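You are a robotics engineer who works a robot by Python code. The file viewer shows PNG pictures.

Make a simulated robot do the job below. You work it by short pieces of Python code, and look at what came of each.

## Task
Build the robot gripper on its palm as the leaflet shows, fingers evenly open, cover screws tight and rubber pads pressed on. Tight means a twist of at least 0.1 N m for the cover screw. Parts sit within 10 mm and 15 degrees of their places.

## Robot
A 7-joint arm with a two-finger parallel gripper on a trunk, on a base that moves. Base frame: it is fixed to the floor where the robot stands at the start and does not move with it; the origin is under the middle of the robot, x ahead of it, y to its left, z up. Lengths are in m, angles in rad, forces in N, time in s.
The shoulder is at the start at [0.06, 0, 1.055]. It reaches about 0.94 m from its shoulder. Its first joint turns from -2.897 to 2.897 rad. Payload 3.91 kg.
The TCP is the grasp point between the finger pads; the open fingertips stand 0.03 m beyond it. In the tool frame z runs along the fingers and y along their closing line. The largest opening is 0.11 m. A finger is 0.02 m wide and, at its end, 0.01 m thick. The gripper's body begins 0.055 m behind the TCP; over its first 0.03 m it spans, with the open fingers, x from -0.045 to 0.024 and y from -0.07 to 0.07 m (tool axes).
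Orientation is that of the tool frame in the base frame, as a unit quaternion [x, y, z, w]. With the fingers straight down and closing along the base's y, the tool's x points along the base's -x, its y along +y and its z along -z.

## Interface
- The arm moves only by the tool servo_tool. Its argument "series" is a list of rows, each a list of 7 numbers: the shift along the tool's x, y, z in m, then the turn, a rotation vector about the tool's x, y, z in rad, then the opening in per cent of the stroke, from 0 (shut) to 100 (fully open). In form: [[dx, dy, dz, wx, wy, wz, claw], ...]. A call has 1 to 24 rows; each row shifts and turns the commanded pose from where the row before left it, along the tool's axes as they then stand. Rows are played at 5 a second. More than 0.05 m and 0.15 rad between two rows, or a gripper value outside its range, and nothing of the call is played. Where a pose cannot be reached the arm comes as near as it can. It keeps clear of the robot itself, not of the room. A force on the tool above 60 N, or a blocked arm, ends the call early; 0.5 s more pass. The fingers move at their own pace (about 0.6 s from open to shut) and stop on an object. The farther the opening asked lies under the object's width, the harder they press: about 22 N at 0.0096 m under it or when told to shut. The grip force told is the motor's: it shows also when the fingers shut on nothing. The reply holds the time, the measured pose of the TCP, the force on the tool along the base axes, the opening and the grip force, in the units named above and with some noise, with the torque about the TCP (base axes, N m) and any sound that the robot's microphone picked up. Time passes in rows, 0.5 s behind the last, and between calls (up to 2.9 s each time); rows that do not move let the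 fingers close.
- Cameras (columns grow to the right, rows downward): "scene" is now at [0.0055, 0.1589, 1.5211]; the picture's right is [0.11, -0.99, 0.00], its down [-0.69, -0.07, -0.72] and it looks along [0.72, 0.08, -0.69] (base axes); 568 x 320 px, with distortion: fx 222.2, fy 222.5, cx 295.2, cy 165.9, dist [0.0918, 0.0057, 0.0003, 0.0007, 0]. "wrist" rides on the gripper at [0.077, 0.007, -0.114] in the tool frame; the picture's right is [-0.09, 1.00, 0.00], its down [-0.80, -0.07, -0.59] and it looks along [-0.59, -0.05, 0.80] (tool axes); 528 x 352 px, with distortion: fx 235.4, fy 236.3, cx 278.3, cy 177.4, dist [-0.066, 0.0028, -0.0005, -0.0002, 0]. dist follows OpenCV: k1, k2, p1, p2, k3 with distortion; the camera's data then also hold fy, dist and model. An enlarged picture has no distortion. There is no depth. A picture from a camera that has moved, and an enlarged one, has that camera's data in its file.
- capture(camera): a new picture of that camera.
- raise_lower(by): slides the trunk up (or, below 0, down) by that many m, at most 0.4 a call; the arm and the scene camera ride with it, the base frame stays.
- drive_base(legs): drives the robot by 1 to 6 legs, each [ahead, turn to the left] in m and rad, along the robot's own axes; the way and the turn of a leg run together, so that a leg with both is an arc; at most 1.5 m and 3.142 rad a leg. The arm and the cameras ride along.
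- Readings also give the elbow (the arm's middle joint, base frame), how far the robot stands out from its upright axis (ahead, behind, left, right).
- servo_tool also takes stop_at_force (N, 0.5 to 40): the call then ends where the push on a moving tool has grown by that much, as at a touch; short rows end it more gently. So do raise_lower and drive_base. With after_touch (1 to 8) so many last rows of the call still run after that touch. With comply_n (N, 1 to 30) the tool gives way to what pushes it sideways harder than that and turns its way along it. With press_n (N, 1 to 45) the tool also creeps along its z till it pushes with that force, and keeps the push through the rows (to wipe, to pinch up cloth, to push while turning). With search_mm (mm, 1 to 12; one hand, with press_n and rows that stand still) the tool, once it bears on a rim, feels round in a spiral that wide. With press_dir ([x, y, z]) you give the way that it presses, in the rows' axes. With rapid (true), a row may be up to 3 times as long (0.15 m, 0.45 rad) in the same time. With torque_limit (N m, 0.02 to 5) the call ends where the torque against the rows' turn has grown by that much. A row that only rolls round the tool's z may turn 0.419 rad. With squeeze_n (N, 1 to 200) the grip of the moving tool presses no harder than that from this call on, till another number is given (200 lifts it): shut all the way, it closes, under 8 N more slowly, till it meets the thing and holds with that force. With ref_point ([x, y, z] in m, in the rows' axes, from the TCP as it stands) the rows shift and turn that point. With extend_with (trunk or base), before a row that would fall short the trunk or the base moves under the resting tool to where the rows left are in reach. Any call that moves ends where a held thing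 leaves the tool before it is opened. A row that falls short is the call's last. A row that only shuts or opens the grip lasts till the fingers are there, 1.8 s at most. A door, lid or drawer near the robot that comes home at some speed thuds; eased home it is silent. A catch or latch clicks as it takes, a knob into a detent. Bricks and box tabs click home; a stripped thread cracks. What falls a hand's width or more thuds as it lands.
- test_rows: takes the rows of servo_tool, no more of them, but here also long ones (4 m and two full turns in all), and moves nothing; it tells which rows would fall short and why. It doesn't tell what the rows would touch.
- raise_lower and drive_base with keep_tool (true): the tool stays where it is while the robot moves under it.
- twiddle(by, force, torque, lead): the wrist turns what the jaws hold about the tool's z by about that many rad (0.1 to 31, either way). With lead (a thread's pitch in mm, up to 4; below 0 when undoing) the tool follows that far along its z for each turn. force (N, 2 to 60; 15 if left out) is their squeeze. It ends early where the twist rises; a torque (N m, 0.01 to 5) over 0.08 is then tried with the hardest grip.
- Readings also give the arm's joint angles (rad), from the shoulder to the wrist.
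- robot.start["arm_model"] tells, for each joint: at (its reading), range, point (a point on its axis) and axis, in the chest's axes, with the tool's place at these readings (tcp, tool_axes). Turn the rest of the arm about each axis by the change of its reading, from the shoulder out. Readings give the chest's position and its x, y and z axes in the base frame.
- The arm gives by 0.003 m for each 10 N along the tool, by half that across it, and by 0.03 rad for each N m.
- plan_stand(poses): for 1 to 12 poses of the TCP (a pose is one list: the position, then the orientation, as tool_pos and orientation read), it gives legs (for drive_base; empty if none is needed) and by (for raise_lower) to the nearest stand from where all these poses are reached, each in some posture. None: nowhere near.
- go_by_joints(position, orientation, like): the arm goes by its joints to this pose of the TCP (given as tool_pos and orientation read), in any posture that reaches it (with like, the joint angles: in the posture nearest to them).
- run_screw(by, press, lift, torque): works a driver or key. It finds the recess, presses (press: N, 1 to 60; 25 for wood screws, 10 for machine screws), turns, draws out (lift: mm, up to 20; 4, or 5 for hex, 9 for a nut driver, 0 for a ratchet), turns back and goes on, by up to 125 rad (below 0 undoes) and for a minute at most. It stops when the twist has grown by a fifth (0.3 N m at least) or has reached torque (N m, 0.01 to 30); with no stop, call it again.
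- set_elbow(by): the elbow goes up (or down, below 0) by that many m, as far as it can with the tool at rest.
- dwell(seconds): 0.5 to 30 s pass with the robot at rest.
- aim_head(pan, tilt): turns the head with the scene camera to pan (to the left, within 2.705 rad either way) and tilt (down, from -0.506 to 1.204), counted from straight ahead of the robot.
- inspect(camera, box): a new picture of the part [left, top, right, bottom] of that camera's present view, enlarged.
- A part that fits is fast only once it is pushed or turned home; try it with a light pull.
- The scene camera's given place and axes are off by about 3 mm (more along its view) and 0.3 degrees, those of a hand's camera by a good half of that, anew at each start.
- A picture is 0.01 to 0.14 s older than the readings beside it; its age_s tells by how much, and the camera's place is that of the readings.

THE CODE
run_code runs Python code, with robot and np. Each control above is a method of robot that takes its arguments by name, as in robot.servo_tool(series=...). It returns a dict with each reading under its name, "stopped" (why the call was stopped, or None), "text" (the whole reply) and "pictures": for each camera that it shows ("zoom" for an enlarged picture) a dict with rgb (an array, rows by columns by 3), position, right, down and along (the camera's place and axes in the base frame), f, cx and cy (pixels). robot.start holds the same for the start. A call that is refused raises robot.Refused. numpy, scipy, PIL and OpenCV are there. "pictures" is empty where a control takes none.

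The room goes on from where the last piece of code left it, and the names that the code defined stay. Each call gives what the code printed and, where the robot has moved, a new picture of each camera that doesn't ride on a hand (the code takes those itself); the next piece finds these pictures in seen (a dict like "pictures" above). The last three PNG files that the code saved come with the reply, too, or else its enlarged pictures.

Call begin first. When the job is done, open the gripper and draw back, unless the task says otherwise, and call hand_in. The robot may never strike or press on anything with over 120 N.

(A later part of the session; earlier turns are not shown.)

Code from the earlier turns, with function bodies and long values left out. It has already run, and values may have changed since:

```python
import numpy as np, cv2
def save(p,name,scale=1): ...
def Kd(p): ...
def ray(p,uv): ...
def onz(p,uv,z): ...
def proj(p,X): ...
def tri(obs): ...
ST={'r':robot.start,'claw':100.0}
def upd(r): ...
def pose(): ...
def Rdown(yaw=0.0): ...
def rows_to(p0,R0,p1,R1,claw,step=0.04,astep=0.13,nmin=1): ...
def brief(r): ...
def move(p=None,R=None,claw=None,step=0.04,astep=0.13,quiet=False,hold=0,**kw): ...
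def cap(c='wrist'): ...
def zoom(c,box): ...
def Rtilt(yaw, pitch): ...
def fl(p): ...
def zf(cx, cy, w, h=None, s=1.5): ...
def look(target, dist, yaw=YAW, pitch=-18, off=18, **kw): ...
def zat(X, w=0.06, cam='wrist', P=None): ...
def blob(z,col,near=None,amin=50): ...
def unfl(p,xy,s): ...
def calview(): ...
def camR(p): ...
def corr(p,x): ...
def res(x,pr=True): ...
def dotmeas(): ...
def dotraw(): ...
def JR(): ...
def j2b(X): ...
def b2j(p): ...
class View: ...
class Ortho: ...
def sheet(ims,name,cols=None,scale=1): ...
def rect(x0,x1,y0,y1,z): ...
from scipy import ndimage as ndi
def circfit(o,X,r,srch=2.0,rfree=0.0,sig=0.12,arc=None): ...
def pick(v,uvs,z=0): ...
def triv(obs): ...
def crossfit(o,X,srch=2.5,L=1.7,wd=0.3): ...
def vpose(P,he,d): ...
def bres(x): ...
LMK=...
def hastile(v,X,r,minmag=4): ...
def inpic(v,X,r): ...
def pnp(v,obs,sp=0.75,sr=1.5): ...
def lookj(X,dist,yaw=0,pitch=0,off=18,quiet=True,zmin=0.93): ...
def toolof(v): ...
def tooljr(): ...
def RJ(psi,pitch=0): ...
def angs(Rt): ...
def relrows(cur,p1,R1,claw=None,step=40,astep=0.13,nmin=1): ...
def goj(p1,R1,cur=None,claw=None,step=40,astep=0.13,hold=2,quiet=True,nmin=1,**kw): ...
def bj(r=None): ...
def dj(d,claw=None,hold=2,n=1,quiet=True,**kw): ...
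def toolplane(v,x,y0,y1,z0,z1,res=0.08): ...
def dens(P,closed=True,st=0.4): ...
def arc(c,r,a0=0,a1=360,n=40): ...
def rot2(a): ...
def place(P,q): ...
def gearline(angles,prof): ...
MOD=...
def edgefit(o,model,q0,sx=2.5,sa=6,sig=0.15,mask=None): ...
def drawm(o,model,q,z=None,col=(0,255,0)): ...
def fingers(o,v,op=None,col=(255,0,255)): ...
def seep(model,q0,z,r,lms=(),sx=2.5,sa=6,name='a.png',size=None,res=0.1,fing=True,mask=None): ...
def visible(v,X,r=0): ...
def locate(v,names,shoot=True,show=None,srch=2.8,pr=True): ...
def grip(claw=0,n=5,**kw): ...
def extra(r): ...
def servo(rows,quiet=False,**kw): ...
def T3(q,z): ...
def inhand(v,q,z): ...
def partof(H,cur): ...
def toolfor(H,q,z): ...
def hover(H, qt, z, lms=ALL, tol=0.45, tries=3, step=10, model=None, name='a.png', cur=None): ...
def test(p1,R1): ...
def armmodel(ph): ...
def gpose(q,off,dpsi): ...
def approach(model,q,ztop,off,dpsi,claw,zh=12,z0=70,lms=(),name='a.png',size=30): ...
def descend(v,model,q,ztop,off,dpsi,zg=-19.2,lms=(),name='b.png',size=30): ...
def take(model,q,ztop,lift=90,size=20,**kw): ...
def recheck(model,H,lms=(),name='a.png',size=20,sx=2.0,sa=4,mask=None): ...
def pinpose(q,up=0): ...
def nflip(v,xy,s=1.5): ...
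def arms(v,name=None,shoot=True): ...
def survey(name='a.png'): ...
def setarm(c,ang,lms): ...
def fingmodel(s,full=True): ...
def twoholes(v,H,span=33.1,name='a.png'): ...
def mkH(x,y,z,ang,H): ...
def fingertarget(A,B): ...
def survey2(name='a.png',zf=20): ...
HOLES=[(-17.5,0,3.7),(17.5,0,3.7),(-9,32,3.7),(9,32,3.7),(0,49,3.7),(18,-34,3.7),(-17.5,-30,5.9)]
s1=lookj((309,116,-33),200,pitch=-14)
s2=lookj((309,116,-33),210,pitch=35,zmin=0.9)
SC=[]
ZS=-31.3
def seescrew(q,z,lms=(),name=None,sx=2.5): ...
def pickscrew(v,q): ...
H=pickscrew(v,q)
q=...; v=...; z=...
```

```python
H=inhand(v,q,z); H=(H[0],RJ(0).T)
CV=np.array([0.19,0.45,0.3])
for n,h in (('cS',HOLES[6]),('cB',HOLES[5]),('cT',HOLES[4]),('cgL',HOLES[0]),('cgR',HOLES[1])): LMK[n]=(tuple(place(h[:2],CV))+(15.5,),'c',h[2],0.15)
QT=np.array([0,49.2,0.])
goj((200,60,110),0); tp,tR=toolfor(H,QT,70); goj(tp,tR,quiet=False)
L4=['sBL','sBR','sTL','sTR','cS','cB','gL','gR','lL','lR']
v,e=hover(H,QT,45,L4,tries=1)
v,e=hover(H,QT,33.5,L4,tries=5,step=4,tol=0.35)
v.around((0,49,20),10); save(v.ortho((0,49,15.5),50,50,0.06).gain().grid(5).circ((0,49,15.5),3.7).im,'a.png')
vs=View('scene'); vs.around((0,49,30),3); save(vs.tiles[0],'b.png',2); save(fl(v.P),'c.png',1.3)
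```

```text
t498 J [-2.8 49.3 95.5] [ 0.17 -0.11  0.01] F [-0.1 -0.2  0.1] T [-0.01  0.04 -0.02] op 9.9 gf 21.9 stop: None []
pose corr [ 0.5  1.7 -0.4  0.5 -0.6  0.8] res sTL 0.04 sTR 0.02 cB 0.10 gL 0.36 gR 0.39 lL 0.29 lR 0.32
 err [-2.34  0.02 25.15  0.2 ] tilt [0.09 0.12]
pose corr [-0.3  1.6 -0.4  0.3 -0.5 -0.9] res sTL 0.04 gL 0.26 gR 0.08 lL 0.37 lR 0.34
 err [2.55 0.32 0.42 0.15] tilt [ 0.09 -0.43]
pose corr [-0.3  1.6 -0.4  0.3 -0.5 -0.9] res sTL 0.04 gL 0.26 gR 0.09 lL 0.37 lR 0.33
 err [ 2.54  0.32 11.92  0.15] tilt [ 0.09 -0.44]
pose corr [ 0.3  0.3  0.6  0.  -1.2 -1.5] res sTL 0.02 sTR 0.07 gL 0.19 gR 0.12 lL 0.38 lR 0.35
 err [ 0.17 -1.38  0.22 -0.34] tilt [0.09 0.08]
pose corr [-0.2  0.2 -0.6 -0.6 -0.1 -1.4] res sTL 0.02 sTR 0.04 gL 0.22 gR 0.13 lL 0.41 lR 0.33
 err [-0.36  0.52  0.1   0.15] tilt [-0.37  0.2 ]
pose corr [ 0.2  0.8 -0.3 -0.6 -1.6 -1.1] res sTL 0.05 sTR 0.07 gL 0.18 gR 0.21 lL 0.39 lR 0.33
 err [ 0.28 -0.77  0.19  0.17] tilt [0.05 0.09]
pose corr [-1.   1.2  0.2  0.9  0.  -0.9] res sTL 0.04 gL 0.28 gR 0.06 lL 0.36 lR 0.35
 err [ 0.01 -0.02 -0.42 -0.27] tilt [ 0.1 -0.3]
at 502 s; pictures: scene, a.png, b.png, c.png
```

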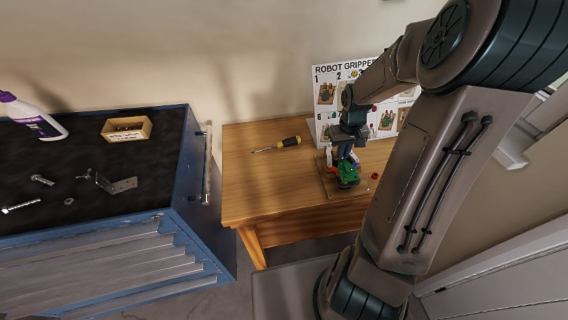

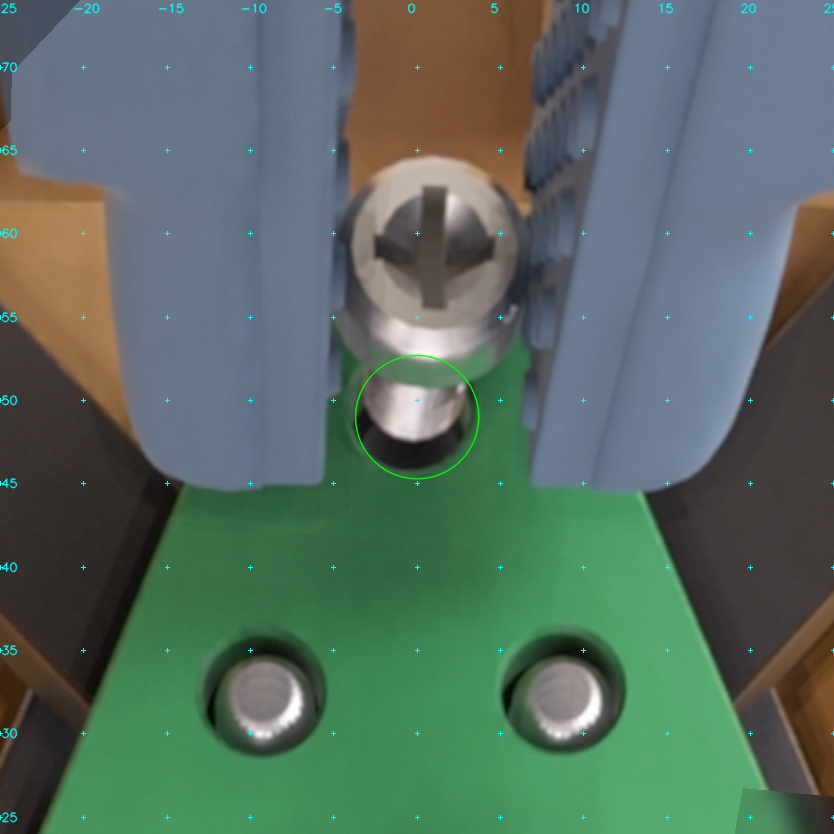

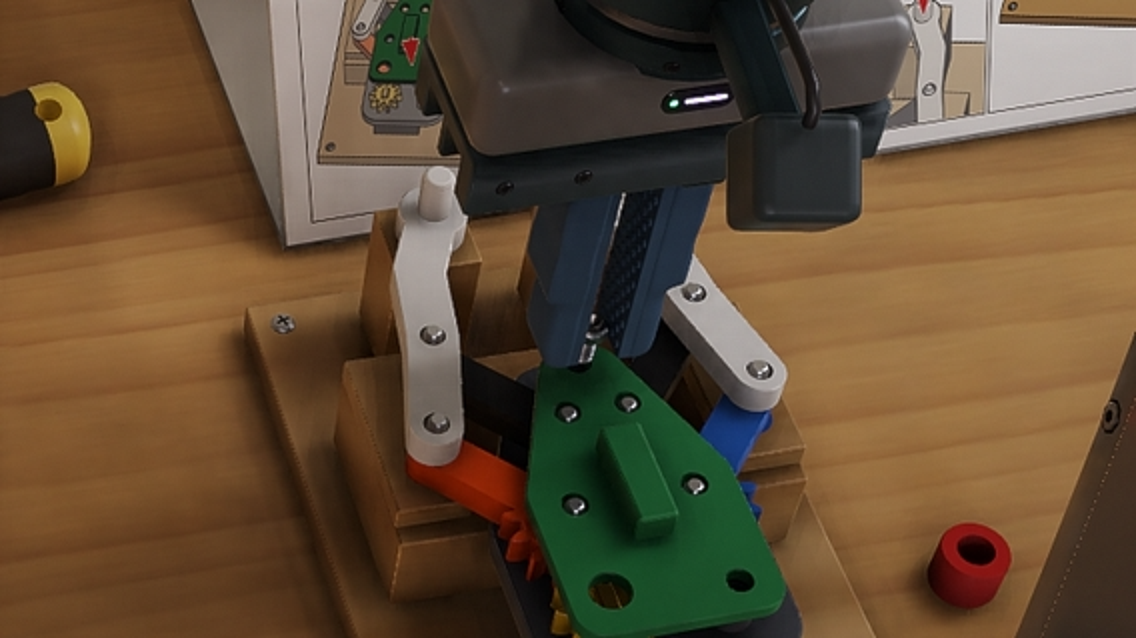

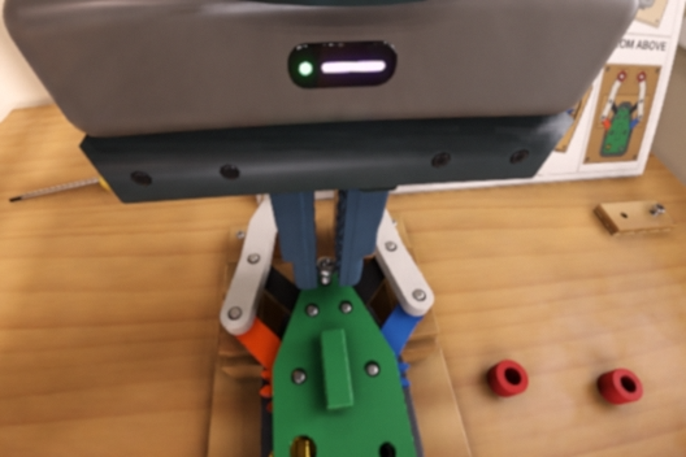

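```python
r=dj((0,0,-12.5),n=16,hold=0,stop_at_force=3,quiet=False)
L4=['sBL','sBR','sTL','sTR','cS','cB','gL','gR']
v,e=hover(H,QT,20,L4,tries=0)
v.around((0,49,20),10); save(v.ortho((0,49,15.5),50,50,0.06).gain().grid(5).circ((0,49,15.5),3.7).im,'a.png')
```

```text
t506 J [ 0.1 49.  48.8] [-0.05 -0.31  0.48] F [-2.7  0.9 -0.2] T [-0.    0.04 -0.02] op 9.9 gf 22.0 stop: stopped in row 14: the force on the tool changed by as much as was asked; the commanded pose now lies on the row's line, as far along as the tool got []
pose corr [ 0.4  0.  -1.8  1.3  2.6 -0.9] res sTL 0.27 sTR 0.34 gL 0.34 gR 0.36
 err [ 0.14  1.01  3.06 -0.03] tilt [ 0.44 -0.48]
at 506 s; pictures: scene, a.png
```

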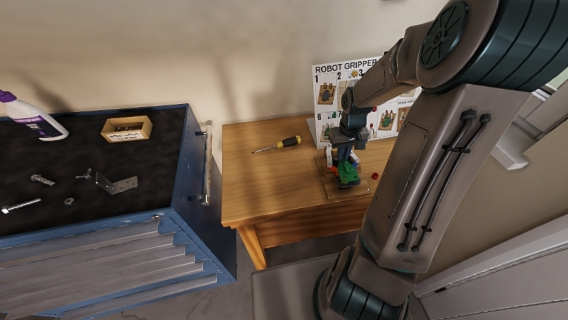

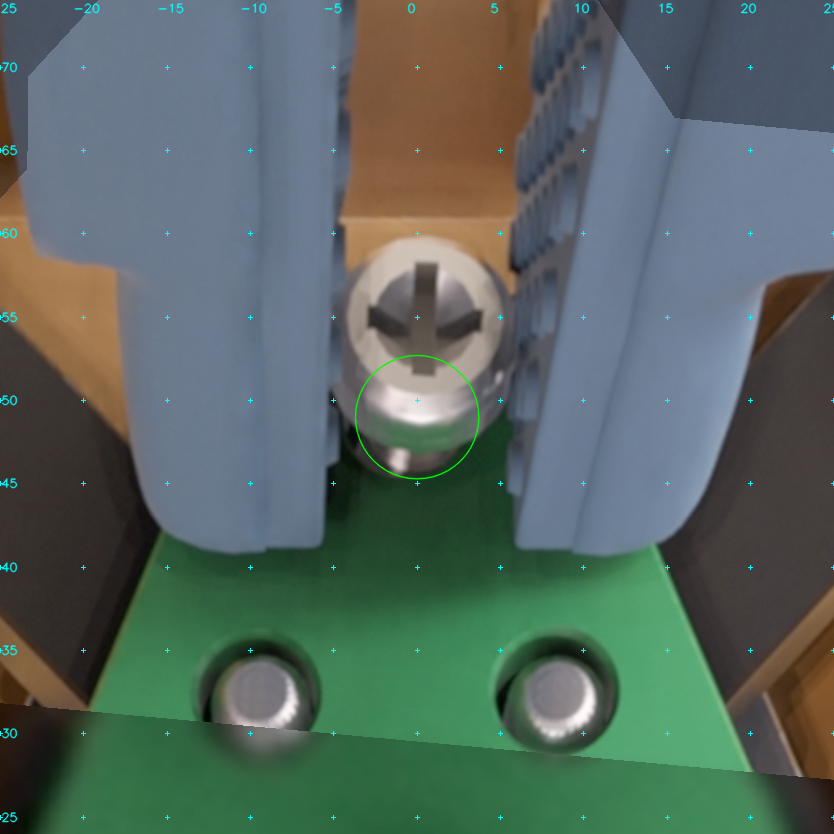

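```python
r=dj((-0.4,0,-0.5),hold=3,quiet=False)
print(r['joint angles'],r["joints allow a turn about the tool's z of"])
r=upd(robot.twiddle(by=6.3,force=15,lead=1.0)); print(r['text']); bj(r); ST['claw']=r['opening']/0.11*100
```

```text
t506 J [ 0.1 48.8 48.8] [-0.05 -0.3   0.6 ] F [-3.   2.7  0.7] T [0.07 0.07 0.01] op 9.9 gf 21.8 stop: None []
[0.709, 0.38, 0.482, 2.107, -0.257, 0.702, -0.054] [4.363, -3.665]
time: 524.0
tool_pos: [0.659, 0.1501, 0.9472]
orientation: [0.998, 0.057, 0.0, -0.001]
wrist_force: [0.3, 0.9, 0.5]
mean force: [0.05, -0.47, -0.18]
wrist_torque: [0.01, 0.0, 0.01]
opening: 0.0178
finger_force: 0.0
joint angles: [-0.456, 0.515, -0.916, 2.1, 0.583, 0.799, 2.347]
elbow: [0.4332, 0.3051, 1.377]
trunk travel left (down, up): [-0.5, 0.11]
robot x, y, heading: [0.186, 0.2014, 0.144]
stands out: [0.564, 0.258, 0.258, 0.258]
chest position: [0.1847, 0.2045, 1.0545]
chest axes: [[0.9897, 0.1431, -0.0001], [-0.1431, 0.9897, -0.0001], [0.0, 0.0001, 1.0]]
head pan, tilt: [-0.201, 0.902]
fingers rolled: 6.301
strokes: 3
t524 J [ 1.1 49.2 47.1] [178.69  -0.11   0.01] F [-0.9  0.4  0.5] T [0.   0.01 0.01] op 17.8 gf 0.0 stop: None []
at 524 s; pictures: scene
```

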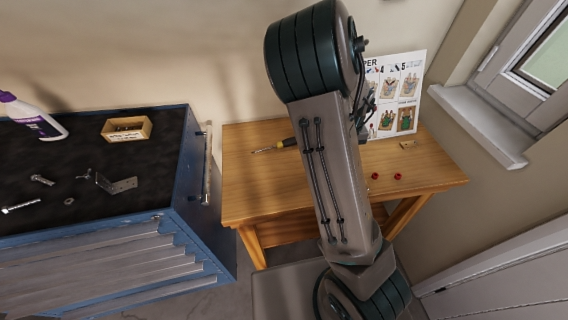

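```python
v=View(); locate(v,['sBL','sBR','sTL','sTR','cS','cB','gL','gR','lL','lR']); p,Rt=toolof(v); print(p,angs(Rt))
v.around((0,49,20),12); save(v.ortho((0,49,15.5),50,50,0.06).gain().grid(5).circ((0,49,15.5),3.7).im,'a.png'); save(fl(v.P),'b.png',1.5)
def headz(v,xy,z0=23):
    # height of the head's top, taking it to lie on the hole's axis
    o=v.ortho(np.r_[xy,z0],30,30,0.05); q,sc=edgefit(o,MOD['screw'][:1]+[arc((0,0),3.3)],np.r_[xy,0],3,0,sig=0.1)
    d=np.r_[q[:2],z0]-v.c; t=((np.array(xy)-v.c[:2])@d[:2])/(d[:2]@d[:2]); X=v.c+t*d; print('head top',X.round(2),'score %.1f'%sc); return X
X=headz(v,(0,49))
```

```text
pose corr [ 0.5 -0.9  0.5 -0.5  0.1  0.8] res sTL 0.02 lL 0.12
[-0.2488 49.1667 46.4965] [178.65  -0.33   0.12]
head top [-0.09 49.01 23.82] score 10.3
at 524 s; pictures: a.png, b.png
```

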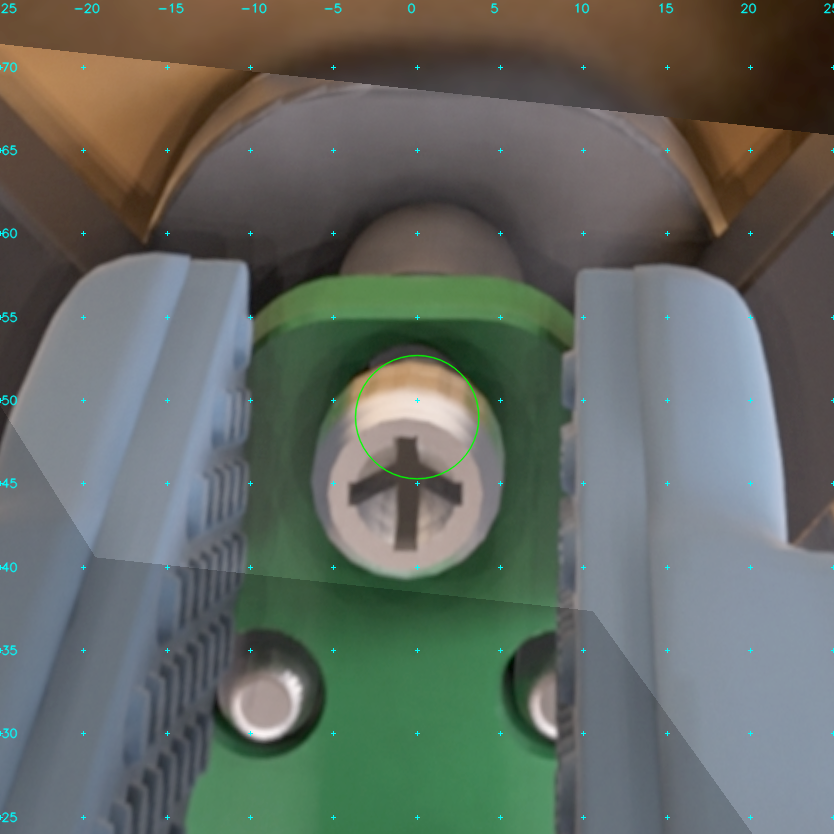

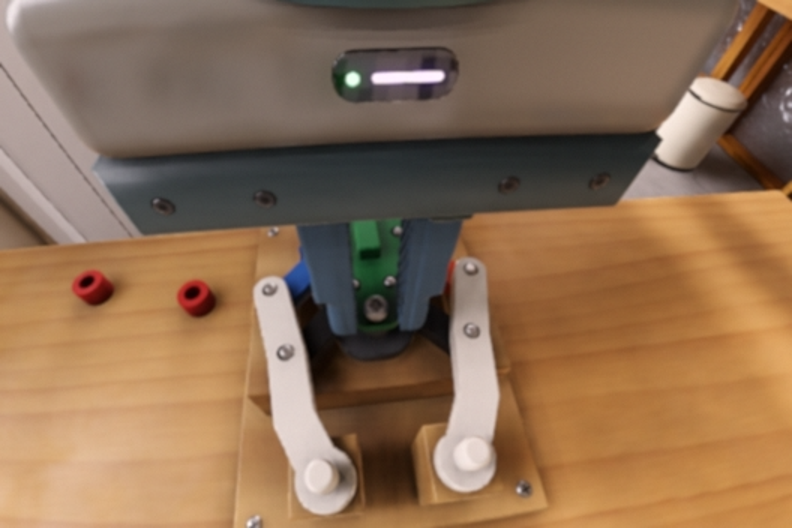

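```python
LS=['sBL','sBR','sTL','sTR','cS','cB','gL','gR','lL','lR']
def centre(xy,z,psi=None,tol=0.45,tries=4,lms=None):
    for k in range(tries+1):
        v=View(); locate(v,lms or LS,pr=False); p,Rt=toolof(v); e=p-np.r_[xy,z]; print(' centre err',e.round(2),angs(Rt),v.names)
        if (np.linalg.norm(e[:2])<tol and abs(e[2])<0.55) or k==tries: break
        goj(np.r_[xy,z],angs(Rt)[0] if psi is None else psi,(p,Rt))
    return v
def twid(**kw):
    r=upd(robot.twiddle(**kw)); ST['claw']=r['opening']/0.11*100; bj(r); extra(r); print('elbow',b2j(r['elbow']).round(),r['joint angles']); return r
v=centre((0,49),48.6)
r=twid(by=12.57,force=15,lead=0.6)
v=View(); locate(v,LS); p,Rt=toolof(v); print(p,angs(Rt)); v.around((0,49,20),12); X=headz(v,(0,49),22)
save(v.ortho((0,49,15.5),50,50,0.06).gain().grid(5).circ((0,49,15.5),3.7).im,'a.png')
```

```text
centre err [-0.25  0.17 -2.1 ] [178.65  -0.33   0.12] ['sTL', 'lL']
 centre err [-0.1  -0.95 -1.09] [178.69   0.4    0.08] ['sTL']
 centre err [ 0.15 -0.46  1.9 ] [179.22  -0.13   0.11] ['sTL']
 centre err [0.93 1.   0.97] [179.21  -0.2   -0.03] ['sTL']
 centre err [-0.06 -0.15 -1.21] [179.13   0.28   0.01] ['sTL']
t570 J [ 1.5 47.8 45.7] [177.99  -0.49  -0.3 ] F [-0.5 -0.8  0.6] T [ 0.01 -0.01 -0.01] op 17.7 gf 0.1 stop: None []
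  >> mean force: [0.08, -0.43, 0.25]
  >> fingers rolled: 12.566
  >> strokes: 5
elbow [-173. -157.  479.] [-0.398, 0.49, -0.846, 2.1, 0.531, 0.785, 2.4]
pose corr [-0.8 -0.8  0.3 -0.6  0.7  0.2] res sTL 0.02
[ 1.1231 48.2404 45.4476] [178.01  -0.54  -0.33]
head top [-0.07 49.01 21.75] score 9.5
at 570 s; pictures: scene, a.png
```

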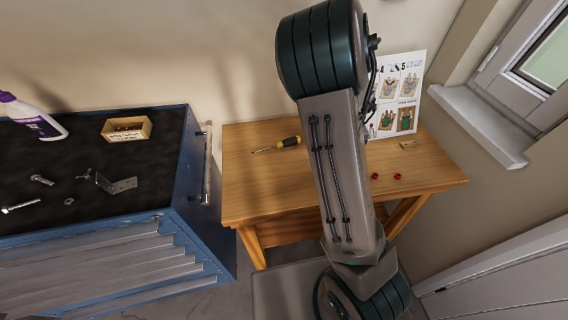

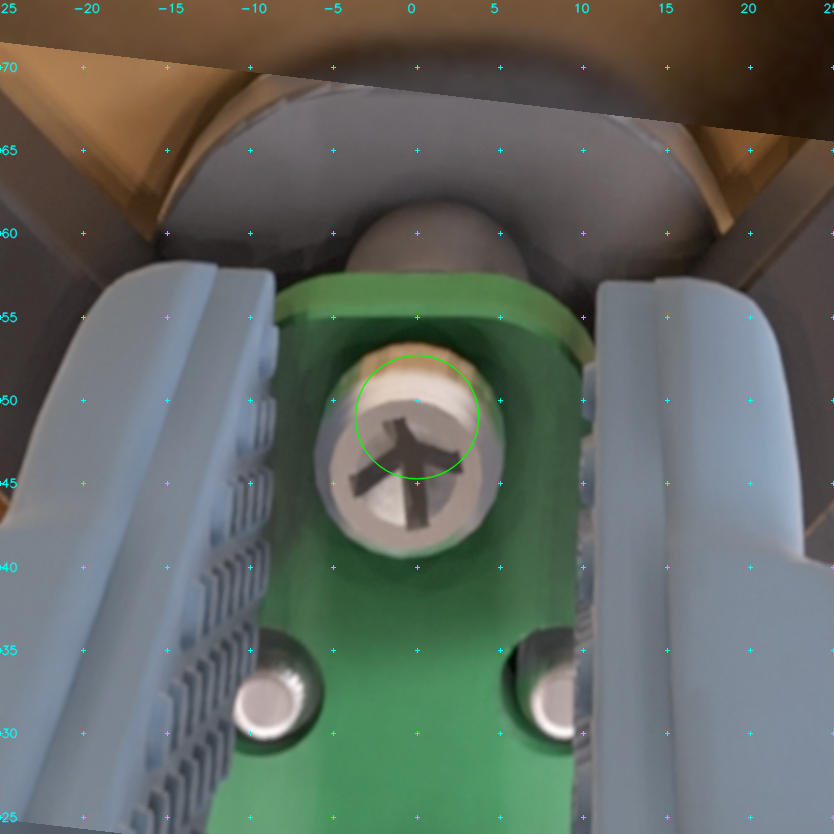

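```python
def roll(a,claw=None,st=0.39,hold=1,**kw):
    claw=ST['claw'] if claw is None else claw; n=int(np.ceil(abs(a)/st))
    return servo([[0,0,0,0,0,a/n,float(claw)]]*n+[[0,0,0,0,0,0,float(claw)]]*hold,quiet=True,**kw)
def mtorque(n=6):
    T=[];F=[]
    for i in range(n):
        r=upd(robot.dwell(seconds=0.5)); T.append(r['wrist_torque']); F.append(r['mean force'])
    return (np.mean(T,0)@JR()).round(3),(np.mean(F,0)@JR()).round(1)
dj((0,0,5)); roll(-np.radians(182)); bj(); print(b2j(ST['r']['elbow']).round(),ST['r']['joint angles'])
v=centre((0,49),46.9,0,tries=6); v.around((0,49,20),8); X=headz(v,(0,49),22); print(mtorque())
save(v.ortho((0,49,15.5),50,50,0.06).gain().grid(5).circ((0,49,15.5),3.7).im,'a.png')
```

```text
t573 J [ 1.5 47.5 52.2] [ 0.17 -0.48 -0.31] F [0.3 0.4 1.1] T [ 0.02 -0.    0.  ] op 17.7 gf 0.0 stop: None []
[ -80. -193.  502.] [0.197, 0.347, -0.119, 2.093, 0.073, 0.714, -0.361]
 centre err [ 1.2  -0.8   4.56] [ 0.15 -0.59 -0.27] ['sTL', 'gL', 'gR', 'lL', 'lR']
 centre err [-0.46  0.18  0.11] [0.25 0.22 0.05] ['sTL', 'gL', 'gR', 'lL', 'lR']
 centre err [0.4  0.06 0.12] [-0.36  0.21  0.01] ['sTL', 'gL', 'gR', 'lL', 'lR']
head top [-0.09 49.01 21.89] score 10.6
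(array([ 0.006, -0.003,  0.   ]), array([ 0. ,  0.1, -0.1]))
at 578 s; pictures: scene, a.png
```

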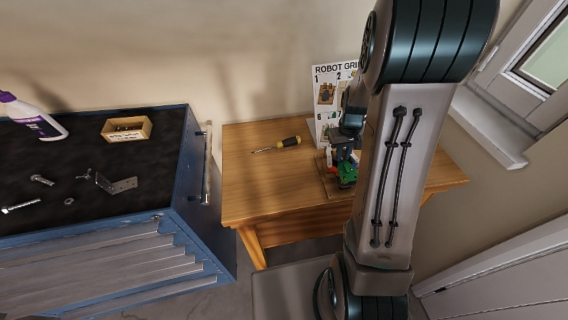

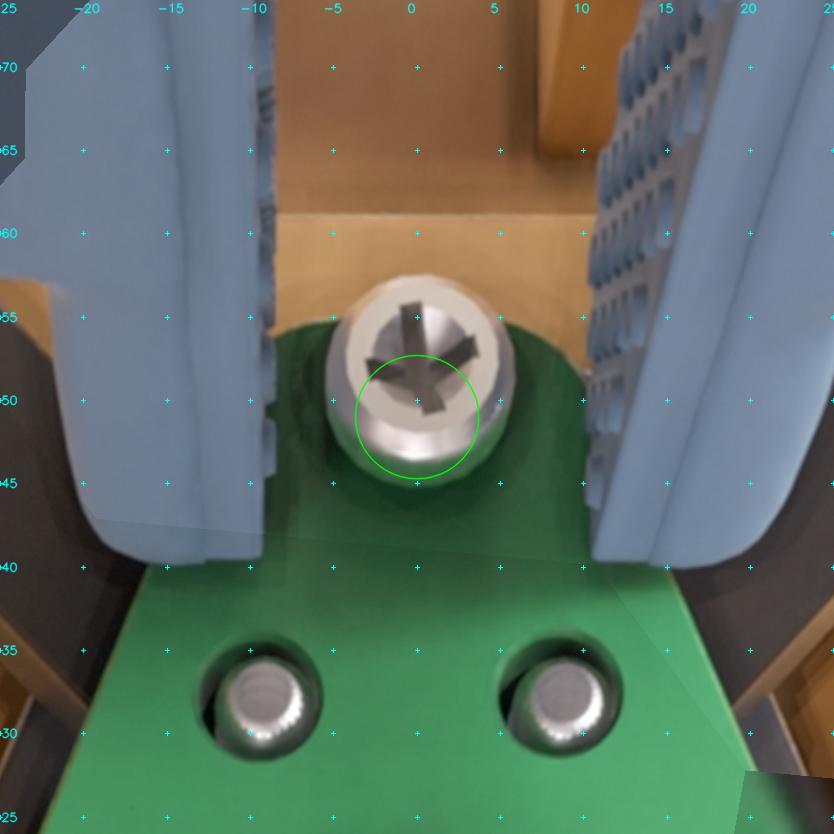

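```python
def psi_now(): return angs(tooljr()[1])[0]
def stroke(p0,p1,lim=0.1,sq=25,back=0):
    roll(-np.radians(p0-psi_now()),claw=16); servo([[0,0,0,0,0,0,0.]]*6,quiet=True,squeeze_n=sq); op=ST['r']['opening']*1000
    r=roll(np.radians(p0-p1),claw=0,st=0.2,hold=0,torque_limit=lim); print('grip %.1f'%op,'psi',psi_now(),'z',tooljr()[0][2].round(1),mtorque(4),r['stopped'])
    servo([[0,0,0,0,0,0,16.]]*3,quiet=True); roll(-np.radians(back-psi_now())); return r
def status(xy,z0,name='a.png'):
    v=View(); locate(v,LS,pr=False); p,Rt=toolof(v); print('tool',p.round(2),angs(Rt)); v.around(np.r_[xy,20],8); X=headz(v,xy,z0)
    o=v.ortho(np.r_[xy,X[2]],30,30,0.06).gain().grid(5).circ(np.r_[xy,X[2]],4.35)
    if name: save(o.im,name)
    return v,X,o
ims=[]
for k in range(2):
    r=stroke(90,-90,sq=15); v,X,o=status((0,49),21.3,None); ims.append(o)
    if r['stopped']: break
sheet(ims,'a.png')
```

```text
grip 9.7 psi -90.31 z 45.8 (array([-0.014,  0.007,  0.   ]), array([ 0.8, -0. ,  0.5])) None
tool [-0.2  49.01 46.13] [0.66 0.1  0.04]
head top [-0.05 49.01 21.38] score 10.8
grip 10.0 psi 35.73 z 45.7 (array([-0.007,  0.004,  0.   ]), array([ 0. , -0. ,  0.3])) stopped in row 7: the torque grew by the amount asked; the commanded pose is now the measured one
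tool [-0.49 49.08 45.85] [-0.35  0.5   0.11]
head top [-0.1  49.01 21.28] score 10.9
at 598 s; pictures: scene, a.png
```

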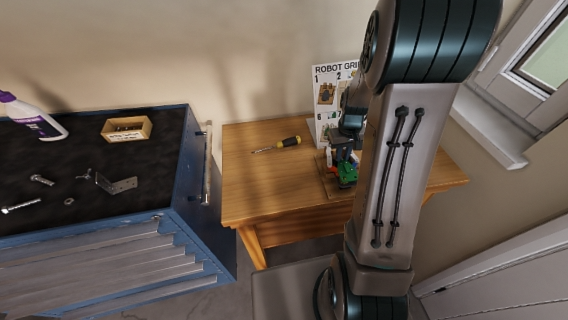

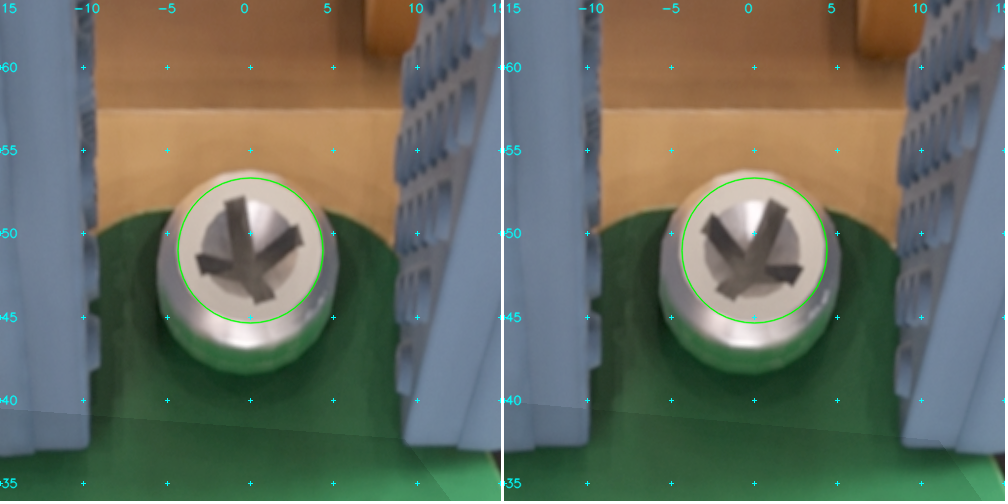

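```python
ims=[]
for k in range(2):
    v=centre((0,49),47.3,0,tol=0.7,tries=4)
    r=stroke(90,-90,sq=15,lim=0.12); v,X,o=status((0,49),20.6,None); ims.append(o)
    if r['stopped']: break
sheet(ims,'a.png')
```

```text
centre err [-0.49  0.08 -1.45] [-0.35  0.5   0.11] ['sTL', 'gL', 'gR', 'lL', 'lR']
 centre err [ 1.68 -0.42  0.4 ] [0.07 0.01 0.24] ['sTL', 'gL', 'gR', 'lL', 'lR']
 centre err [-1.13  0.32 -1.05] [ 0.15 -0.12 -0.2 ] ['sTL', 'gL', 'gR', 'lL', 'lR']
 centre err [-0.03  0.12  0.43] [ 0.08 -0.09 -0.25] ['sTL', 'gL', 'gR', 'lL', 'lR']
grip 9.4 psi -89.98 z 48.0 (array([ 0.026,  0.095, -0.015]), array([-3.1,  0.7,  0. ])) None
tool [-0.31 49.19 47.84] [0.2  0.04 0.18]
head top [-0.01 49.   20.78] score 10.1
 centre err [-0.31  0.19  0.55] [0.2  0.04 0.18] ['sTL', 'gL', 'gR', 'lL', 'lR']
grip 9.8 psi -90.15 z 48.4 (array([ 0.011, -0.014, -0.008]), array([ 0.3, -0.2,  0.2])) None
tool [ 0.71 49.17 47.3 ] [ 0.03 -0.15  0.04]
head top [-0.19 49.02 20.39] score 10.3
at 622 s; pictures: scene, a.png
```

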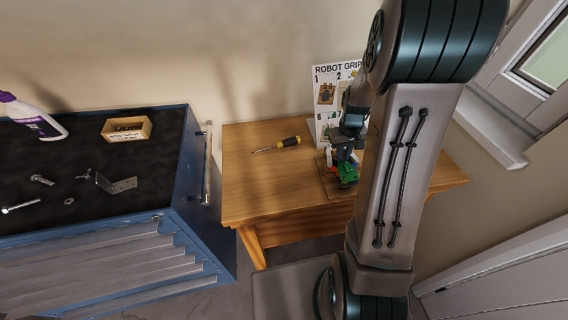

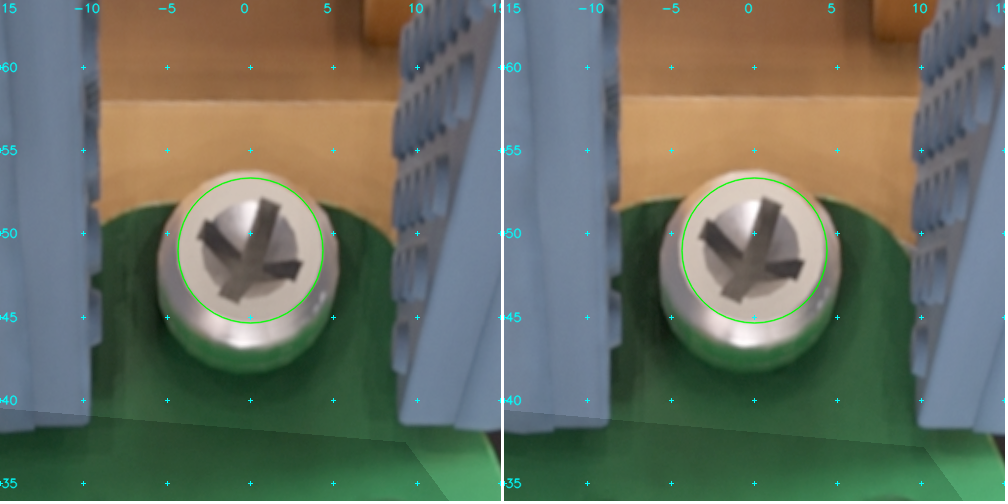

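```python
ims=[]
v=centre((0,49),47.0,0,tol=0.7,tries=4)
r=stroke(90,-90,sq=15,lim=0.12); v,X,o=status((0,49),20,None); ims.append(o)
if not r['stopped']:
    v=centre((0,49),45.7,0,tol=0.6,tries=5)
    for k in range(6):
        r=stroke(18,-18,lim=0.12)
        if r['stopped']: break
    v,X,o=status((0,49),19.6,None); ims.append(o)
sheet(ims,'a.png')
```

```text
centre err [0.85 0.03 0.45] [ 0.04 -0.18  0.05] ['sTL', 'gL', 'gR', 'lL', 'lR']
 centre err [-0.13  0.23  0.1 ] [-0.18 -0.17  0.09] ['sTL', 'gL', 'gR', 'lL', 'lR']
grip 9.0 psi -90.47 z 46.6 (array([ 0.061, -0.092, -0.003]), array([2.9, 1.9, 0. ])) None
tool [-0.83 48.13 47.24] [0.14 0.12 0.27]
head top [-0.09 49.01 19.8 ] score 10.1
 centre err [-0.82 -0.88  1.55] [0.15 0.12 0.27] ['sTL', 'gL', 'gR', 'lL', 'lR']
 centre err [ 0.5   0.61 -0.83] [ 0.11 -0.12 -0.32] ['sTL', 'gL', 'gR', 'lL', 'lR']
 centre err [-0.27  0.41  0.17] [-0.18  0.03  0.08] ['sTL', 'gL', 'gR', 'lL', 'lR']
grip 9.8 psi -18.18 z 45.6 (array([-0.038, -0.075, -0.008]), array([ 3.5, -0.9,  0.6])) None
grip 9.7 psi -18.29 z 46.6 (array([ 0.082, -0.049,  0.   ]), array([3.2, 1.6, 0. ])) None
grip 8.8 psi -18.4 z 45.8 (array([-0.029, -0.102,  0.015]), array([ 3.4, -0.9,  0.3])) None
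grip 9.3 psi -18.18 z 47.2 (array([ 0.038, -0.106,  0.008]), array([3.6, 2.2, 0. ])) None
grip 9.4 psi -17.49 z 46.8 (array([0.03 , 0.019, 0.025]), array([0.3, 0. , 0.3])) None
grip 9.2 psi -17.61 z 46.8 (array([ 0.005, -0.076,  0.002]), array([ 3. , -0.6, -0. ])) None
tool [-0.11 49.52 46.05] [-0.01  0.18  0.14]
head top [-0.03 49.   19.32] score 10.4
at 681 s; pictures: scene, a.png
```

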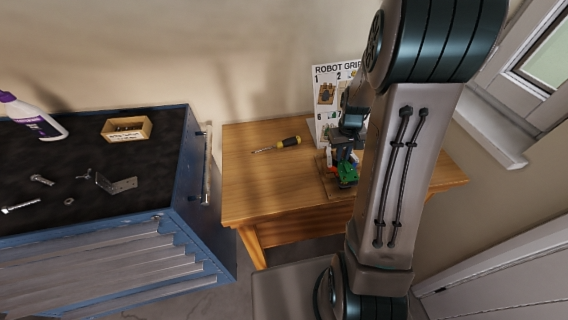

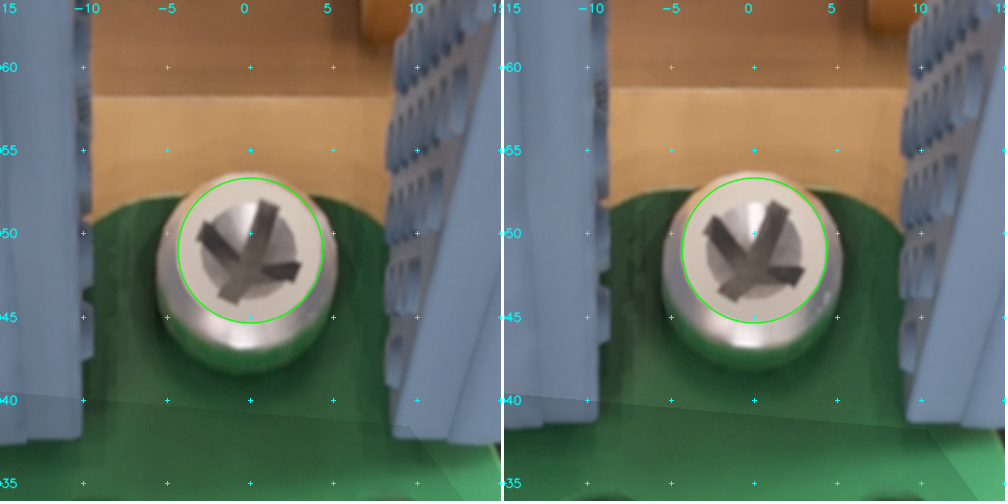

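```python
def crossang(o,xy):
    # darkest four-fold direction on a ring near the recess's rim
    g=cv2.cvtColor(o.raw,cv2.COLOR_RGB2GRAY).astype(float); a=np.radians(np.arange(0,360,1.0)); pr=0
    for r_ in (2.75,2.9,3.05):
        uv=o.uv(np.array(xy)+np.c_[r_*np.cos(a),r_*np.sin(a)]); pr=pr+ndi.map_coordinates(g,[uv[:,1],uv[:,0]],order=1)
    pr=ndi.uniform_filter1d(pr.reshape(4,90).mean(0),19,mode='wrap'); return int(pr.argmin())
def stat2(xy,z0):
    v,X,o=status(xy,z0,None); a=crossang(o,X[:2]); print('cross',a); return o,a
o,a=stat2((0,49),19.3); ims=[o]
for k in range(3):
    roll(-np.radians(18-psi_now()),claw=16); servo([[0,0,0,0,0,0,0.]]*6,quiet=True,squeeze_n=200); T=[]
    for j in range(3):
        r=roll(np.radians(12),claw=0,st=0.07,hold=0); T.append(r['wrist_torque'][2])
    print('T',T,'op',r['opening'],r['finger_force'],mtorque(4)); servo([[0,0,0,0,0,0,16.]]*3,quiet=True); roll(np.radians(psi_now()))
    o,a=stat2((0,49),19.3); ims.append(o)
    if np.mean(T[-2:])>0.08: break
sheet(ims,'a.png',4,0.7)
```

```text
tool [-0.11 49.52 46.05] [-0.01  0.18  0.14]
head top [ 0.01 49.   19.21] score 9.8
cross 59
T [-0.03, 0.03, 0.01] op 0.0093 21.9 (array([ 0.047, -0.004, -0.005]), array([ 0.8,  2. , -0.1]))
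tool [-0.17 48.9  46.04] [ 0.35  0.15 -0.17]
head top [-0.01 49.   19.39] score 10.5
cross 57
T [0.02, -0.03, 0.07] op 0.0093 21.9 (array([-0.015,  0.002,  0.022]), array([ 0.2, -0.6,  0.1]))
tool [-0.79 49.54 46.38] [-0.01 -0.17  0.24]
head top [-0.1  49.01 19.28] score 10.3
cross 57
T [0.0, 0.0, 0.03] op 0.0092 21.9 (array([-0.039, -0.133,  0.01 ]), array([ 4.1, -0.6,  0.4]))
tool [-1.19 50.01 46.26] [ 0.04 -0.19  0.25]
head top [-0.05 49.01 19.29] score 9.6
cross 53
at 709 s; pictures: scene, a.png
```

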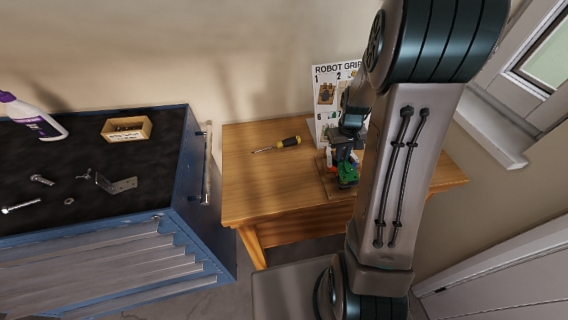

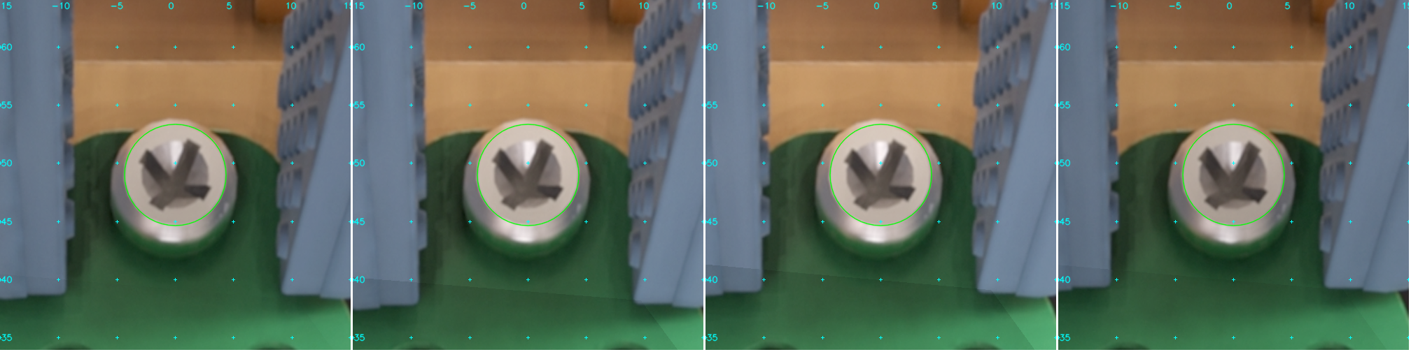

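```python
v=centre((0,49),46.2,0,tol=0.5,tries=3)
r=dj((0,0,-4),n=8,hold=0,stop_at_force=3,quiet=False)
v,X,o=status((0,49),19.3,None); print(mtorque(3))
roll(-np.radians(18-psi_now()),claw=16); bj()
r=twid(by=0.6,force=60,torque=0.15,lead=0.05); print(r['text'])
roll(np.radians(psi_now())); o,a=stat2((0,49),19.3); save(o.im,'a.png')
```

```text
centre err [-1.2   1.01  0.06] [ 0.04 -0.19  0.25] ['sTL', 'gL', 'gR', 'lL', 'lR']
 centre err [-0.05 -0.08  0.04] [ 0.03  0.3  -0.38] ['sTL', 'gL', 'gR', 'lL', 'lR']
t711 J [ 2.2 47.  45.8] [ 0.06  0.32 -0.37] F [ 0.9  0.3 -0.2] T [-0.01  0.    0.  ] op 17.4 gf 0.0 stop: stopped in row 7: the force on the tool changed by as much as was asked; the commanded pose now lies on the row's line, as far along as the tool got []
tool [ 0.76 47.99 44.76] [ 0.03  0.13 -0.3 ]
head top [ 0.   49.   19.21] score 10.4
(array([ 0.002, -0.007,  0.01 ]), array([-0.1, -0. ,  0.6]))
t713 J [ 2.  47.2 45.8] [18.28  0.48 -0.19] F [0.3 0.2 0.9] T [ 0.02 -0.03  0.01] op 17.4 gf 0.1 stop: None []
t718 J [ 2.1 46.7 45.8] [-16.22   0.11  -0.02] F [-0.1  0.7 -0.4] T [ 0.03  0.01 -0.02] op 17.6 gf 0.1 stop: None []
  >> mean force: [-0.01, 0.12, 0.05]
  >> fingers rolled: 0.593
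  >> strokes: 1
elbow [ -82. -188.  499.] [0.192, 0.354, -0.12, 2.107, 0.065, 0.682, -0.065]
time: 717.8
tool_pos: [0.6566, 0.1487, 0.9459]
orientation: [0.073, 0.997, -0.001, 0.0]
wrist_force: [0.7, 0.2, -0.4]
mean force: [-0.01, 0.12, 0.05]
wrist_torque: [0.01, -0.03, -0.02]
opening: 0.0176
finger_force: 0.1
joint angles: [0.192, 0.354, -0.12, 2.107, 0.065, 0.682, -0.065]
elbow: [0.4126, 0.2003, 1.399]
trunk travel left (down, up): [-0.5, 0.11]
robot x, y, heading: [0.186, 0.2014, 0.144]
stands out: [0.516, 0.258, 0.258, 0.258]
chest position: [0.1859, 0.2049, 1.0549]
chest axes: [[0.9897, 0.1428, 0.0], [-0.1428, 0.9897, 0.0], [0.0, 0.0, 1.0]]
head pan, tilt: [-0.201, 0.902]
fingers rolled: 0.593
strokes: 1
tool [ 0.01 48.15 44.94] [-0.02  0.02 -0.24]
head top [ 0.01 49.   19.21] score 10.1
cross 52
at 718 s; pictures: scene, a.png
```

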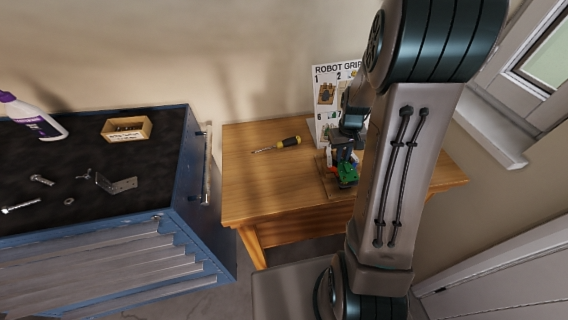

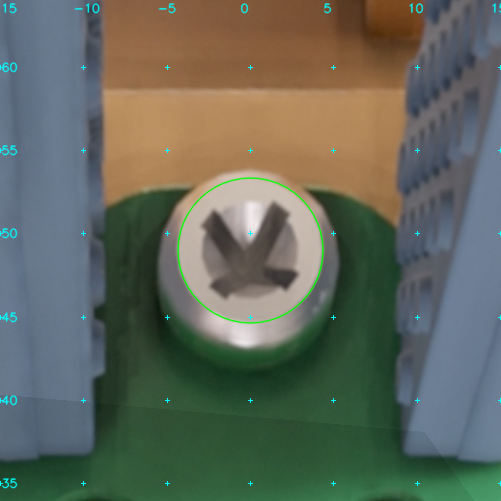

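```python
def probe(lim,closed=True,st=0.1):
    roll(-np.radians(18-psi_now()),claw=16)
    if closed: servo([[0,0,0,0,0,0,0.]]*6,quiet=True)
    r=roll(np.radians(36),claw=0 if closed else 16,st=st,hold=0,torque_limit=lim); print('lim',lim,'closed',closed,'op',r['opening'],'psi',psi_now(),'Tz',r['wrist_torque'][2],'STOP' if r['stopped'] else '-')
    servo([[0,0,0,0,0,0,16.]]*3,quiet=True); return bool(r['stopped'])
for lim in (0.03,0.05): probe(lim,False)
for lim in (0.05,0.08,0.11,0.14,0.18):
    if not probe(lim): break
roll(np.radians(psi_now())); o,a=stat2((0,49),19.3); save(o.im,'a.png')
```

```text
lim 0.03 closed False op 0.0177 psi -17.95 Tz -0.02 -
lim 0.05 closed False op 0.0176 psi -18.18 Tz 0.01 -
lim 0.05 closed True op 0.0094 psi 17.22 Tz 0.03 STOP
lim 0.08 closed True op 0.0089 psi 15.8 Tz -0.05 STOP
lim 0.11 closed True op 0.0096 psi -17.83 Tz 0.01 -
tool [ 0.36 48.3  46.02] [-0.24  0.29  0.06]
head top [-0.1  49.01 19.28] score 10.5
cross 36
at 739 s; pictures: scene, a.png
```

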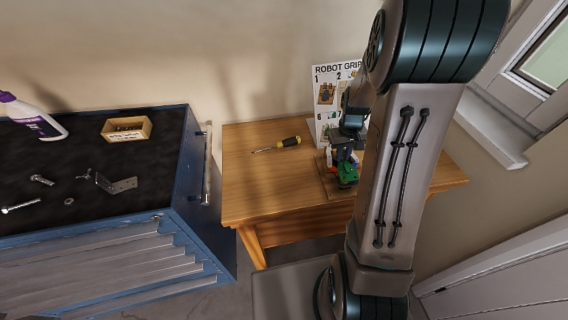

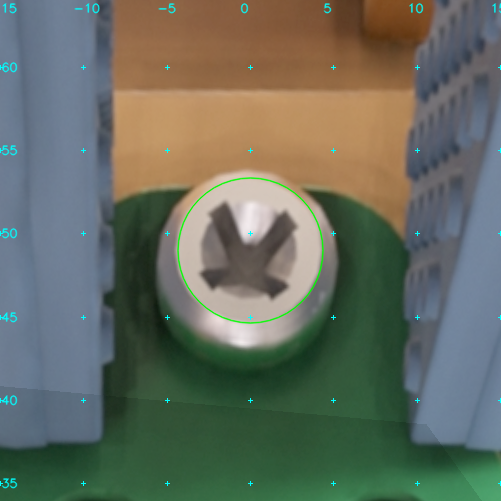

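```python
dj((0,0,15),n=3); dj((0,0,45),n=2,claw=20); goj((280,100,100),0,quiet=False); print('elbow',b2j(ST['r']['elbow']).round())
v,q,sc=approach('screw',(327.6,116.4,0),ZS,(0,0),0,20,zh=14,z0=50,name=None)
H=pickscrew(v,q) if sc>5 else None
if H is not None:
    v=View(); q0,z=partof(H,toolof(v)); v,q,h,sc=seescrew(q0,z,name='a.png')
```

```text
t744 J [280.8 100.9  98.7] [ 0.18  0.09 -0.35] F [ 1.2  0.4 -0.3] T [-0.    0.04  0.03] op 22.6 gf 0.0 stop: None []
elbow [  46. -136.  421.]
screw [327.   115.5    9.29] score 8.5 tool [327.26 114.7   11.39] [ 0.18 -0.18 -0.09]
t749 J [326.5 117.8  -7.3] [-0.28  0.38  0.43] F [-0.4 -0.4  1.2] T [-0.01 -0.05  0.02] op 22.6 gf 0.0 stop: None []
screw [327.25 116.  ] score 9.8 in tool [ 1.79 -1.81 23.87]
screw [326.75 116.15] score 9.6 in tool [-0.85 -0.03 24.71]
screw [327.75 116.8 ] score 9.6 in tool [-0.41  0.4  25.47]
screw [327.65 115.55] score 10.2 in tool [ 0.36 -1.06 22.97]
screw [326.65 116.25] score 9.8 in tool [ 0.    1.15 24.27]
t754 J [328.8 115.3  -6.4] [0.17 0.36 0.21] F [-0.9 -0.3  0.6] T [-0.03  0.05  0.  ] op 10.1 gf 22.0 stop: None []
  >> mean force: [-0.1, 0.44, -0.01]
screw [327.55 116.4 ] score 8.8 in tool [-0.11  0.01 24.17]
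t756 J [328.3 114.9   6.7] [0.17 0.36 0.21] F [-0.7 -0.1 -0.6] T [-0.02  0.01  0.02] op 10.1 gf 22.1 stop: None []
screw [328.59 114.94] score 10.4 in tool [-0.21 -0.04 24.34]
at 757 s; pictures: scene, b.png, a.png
```

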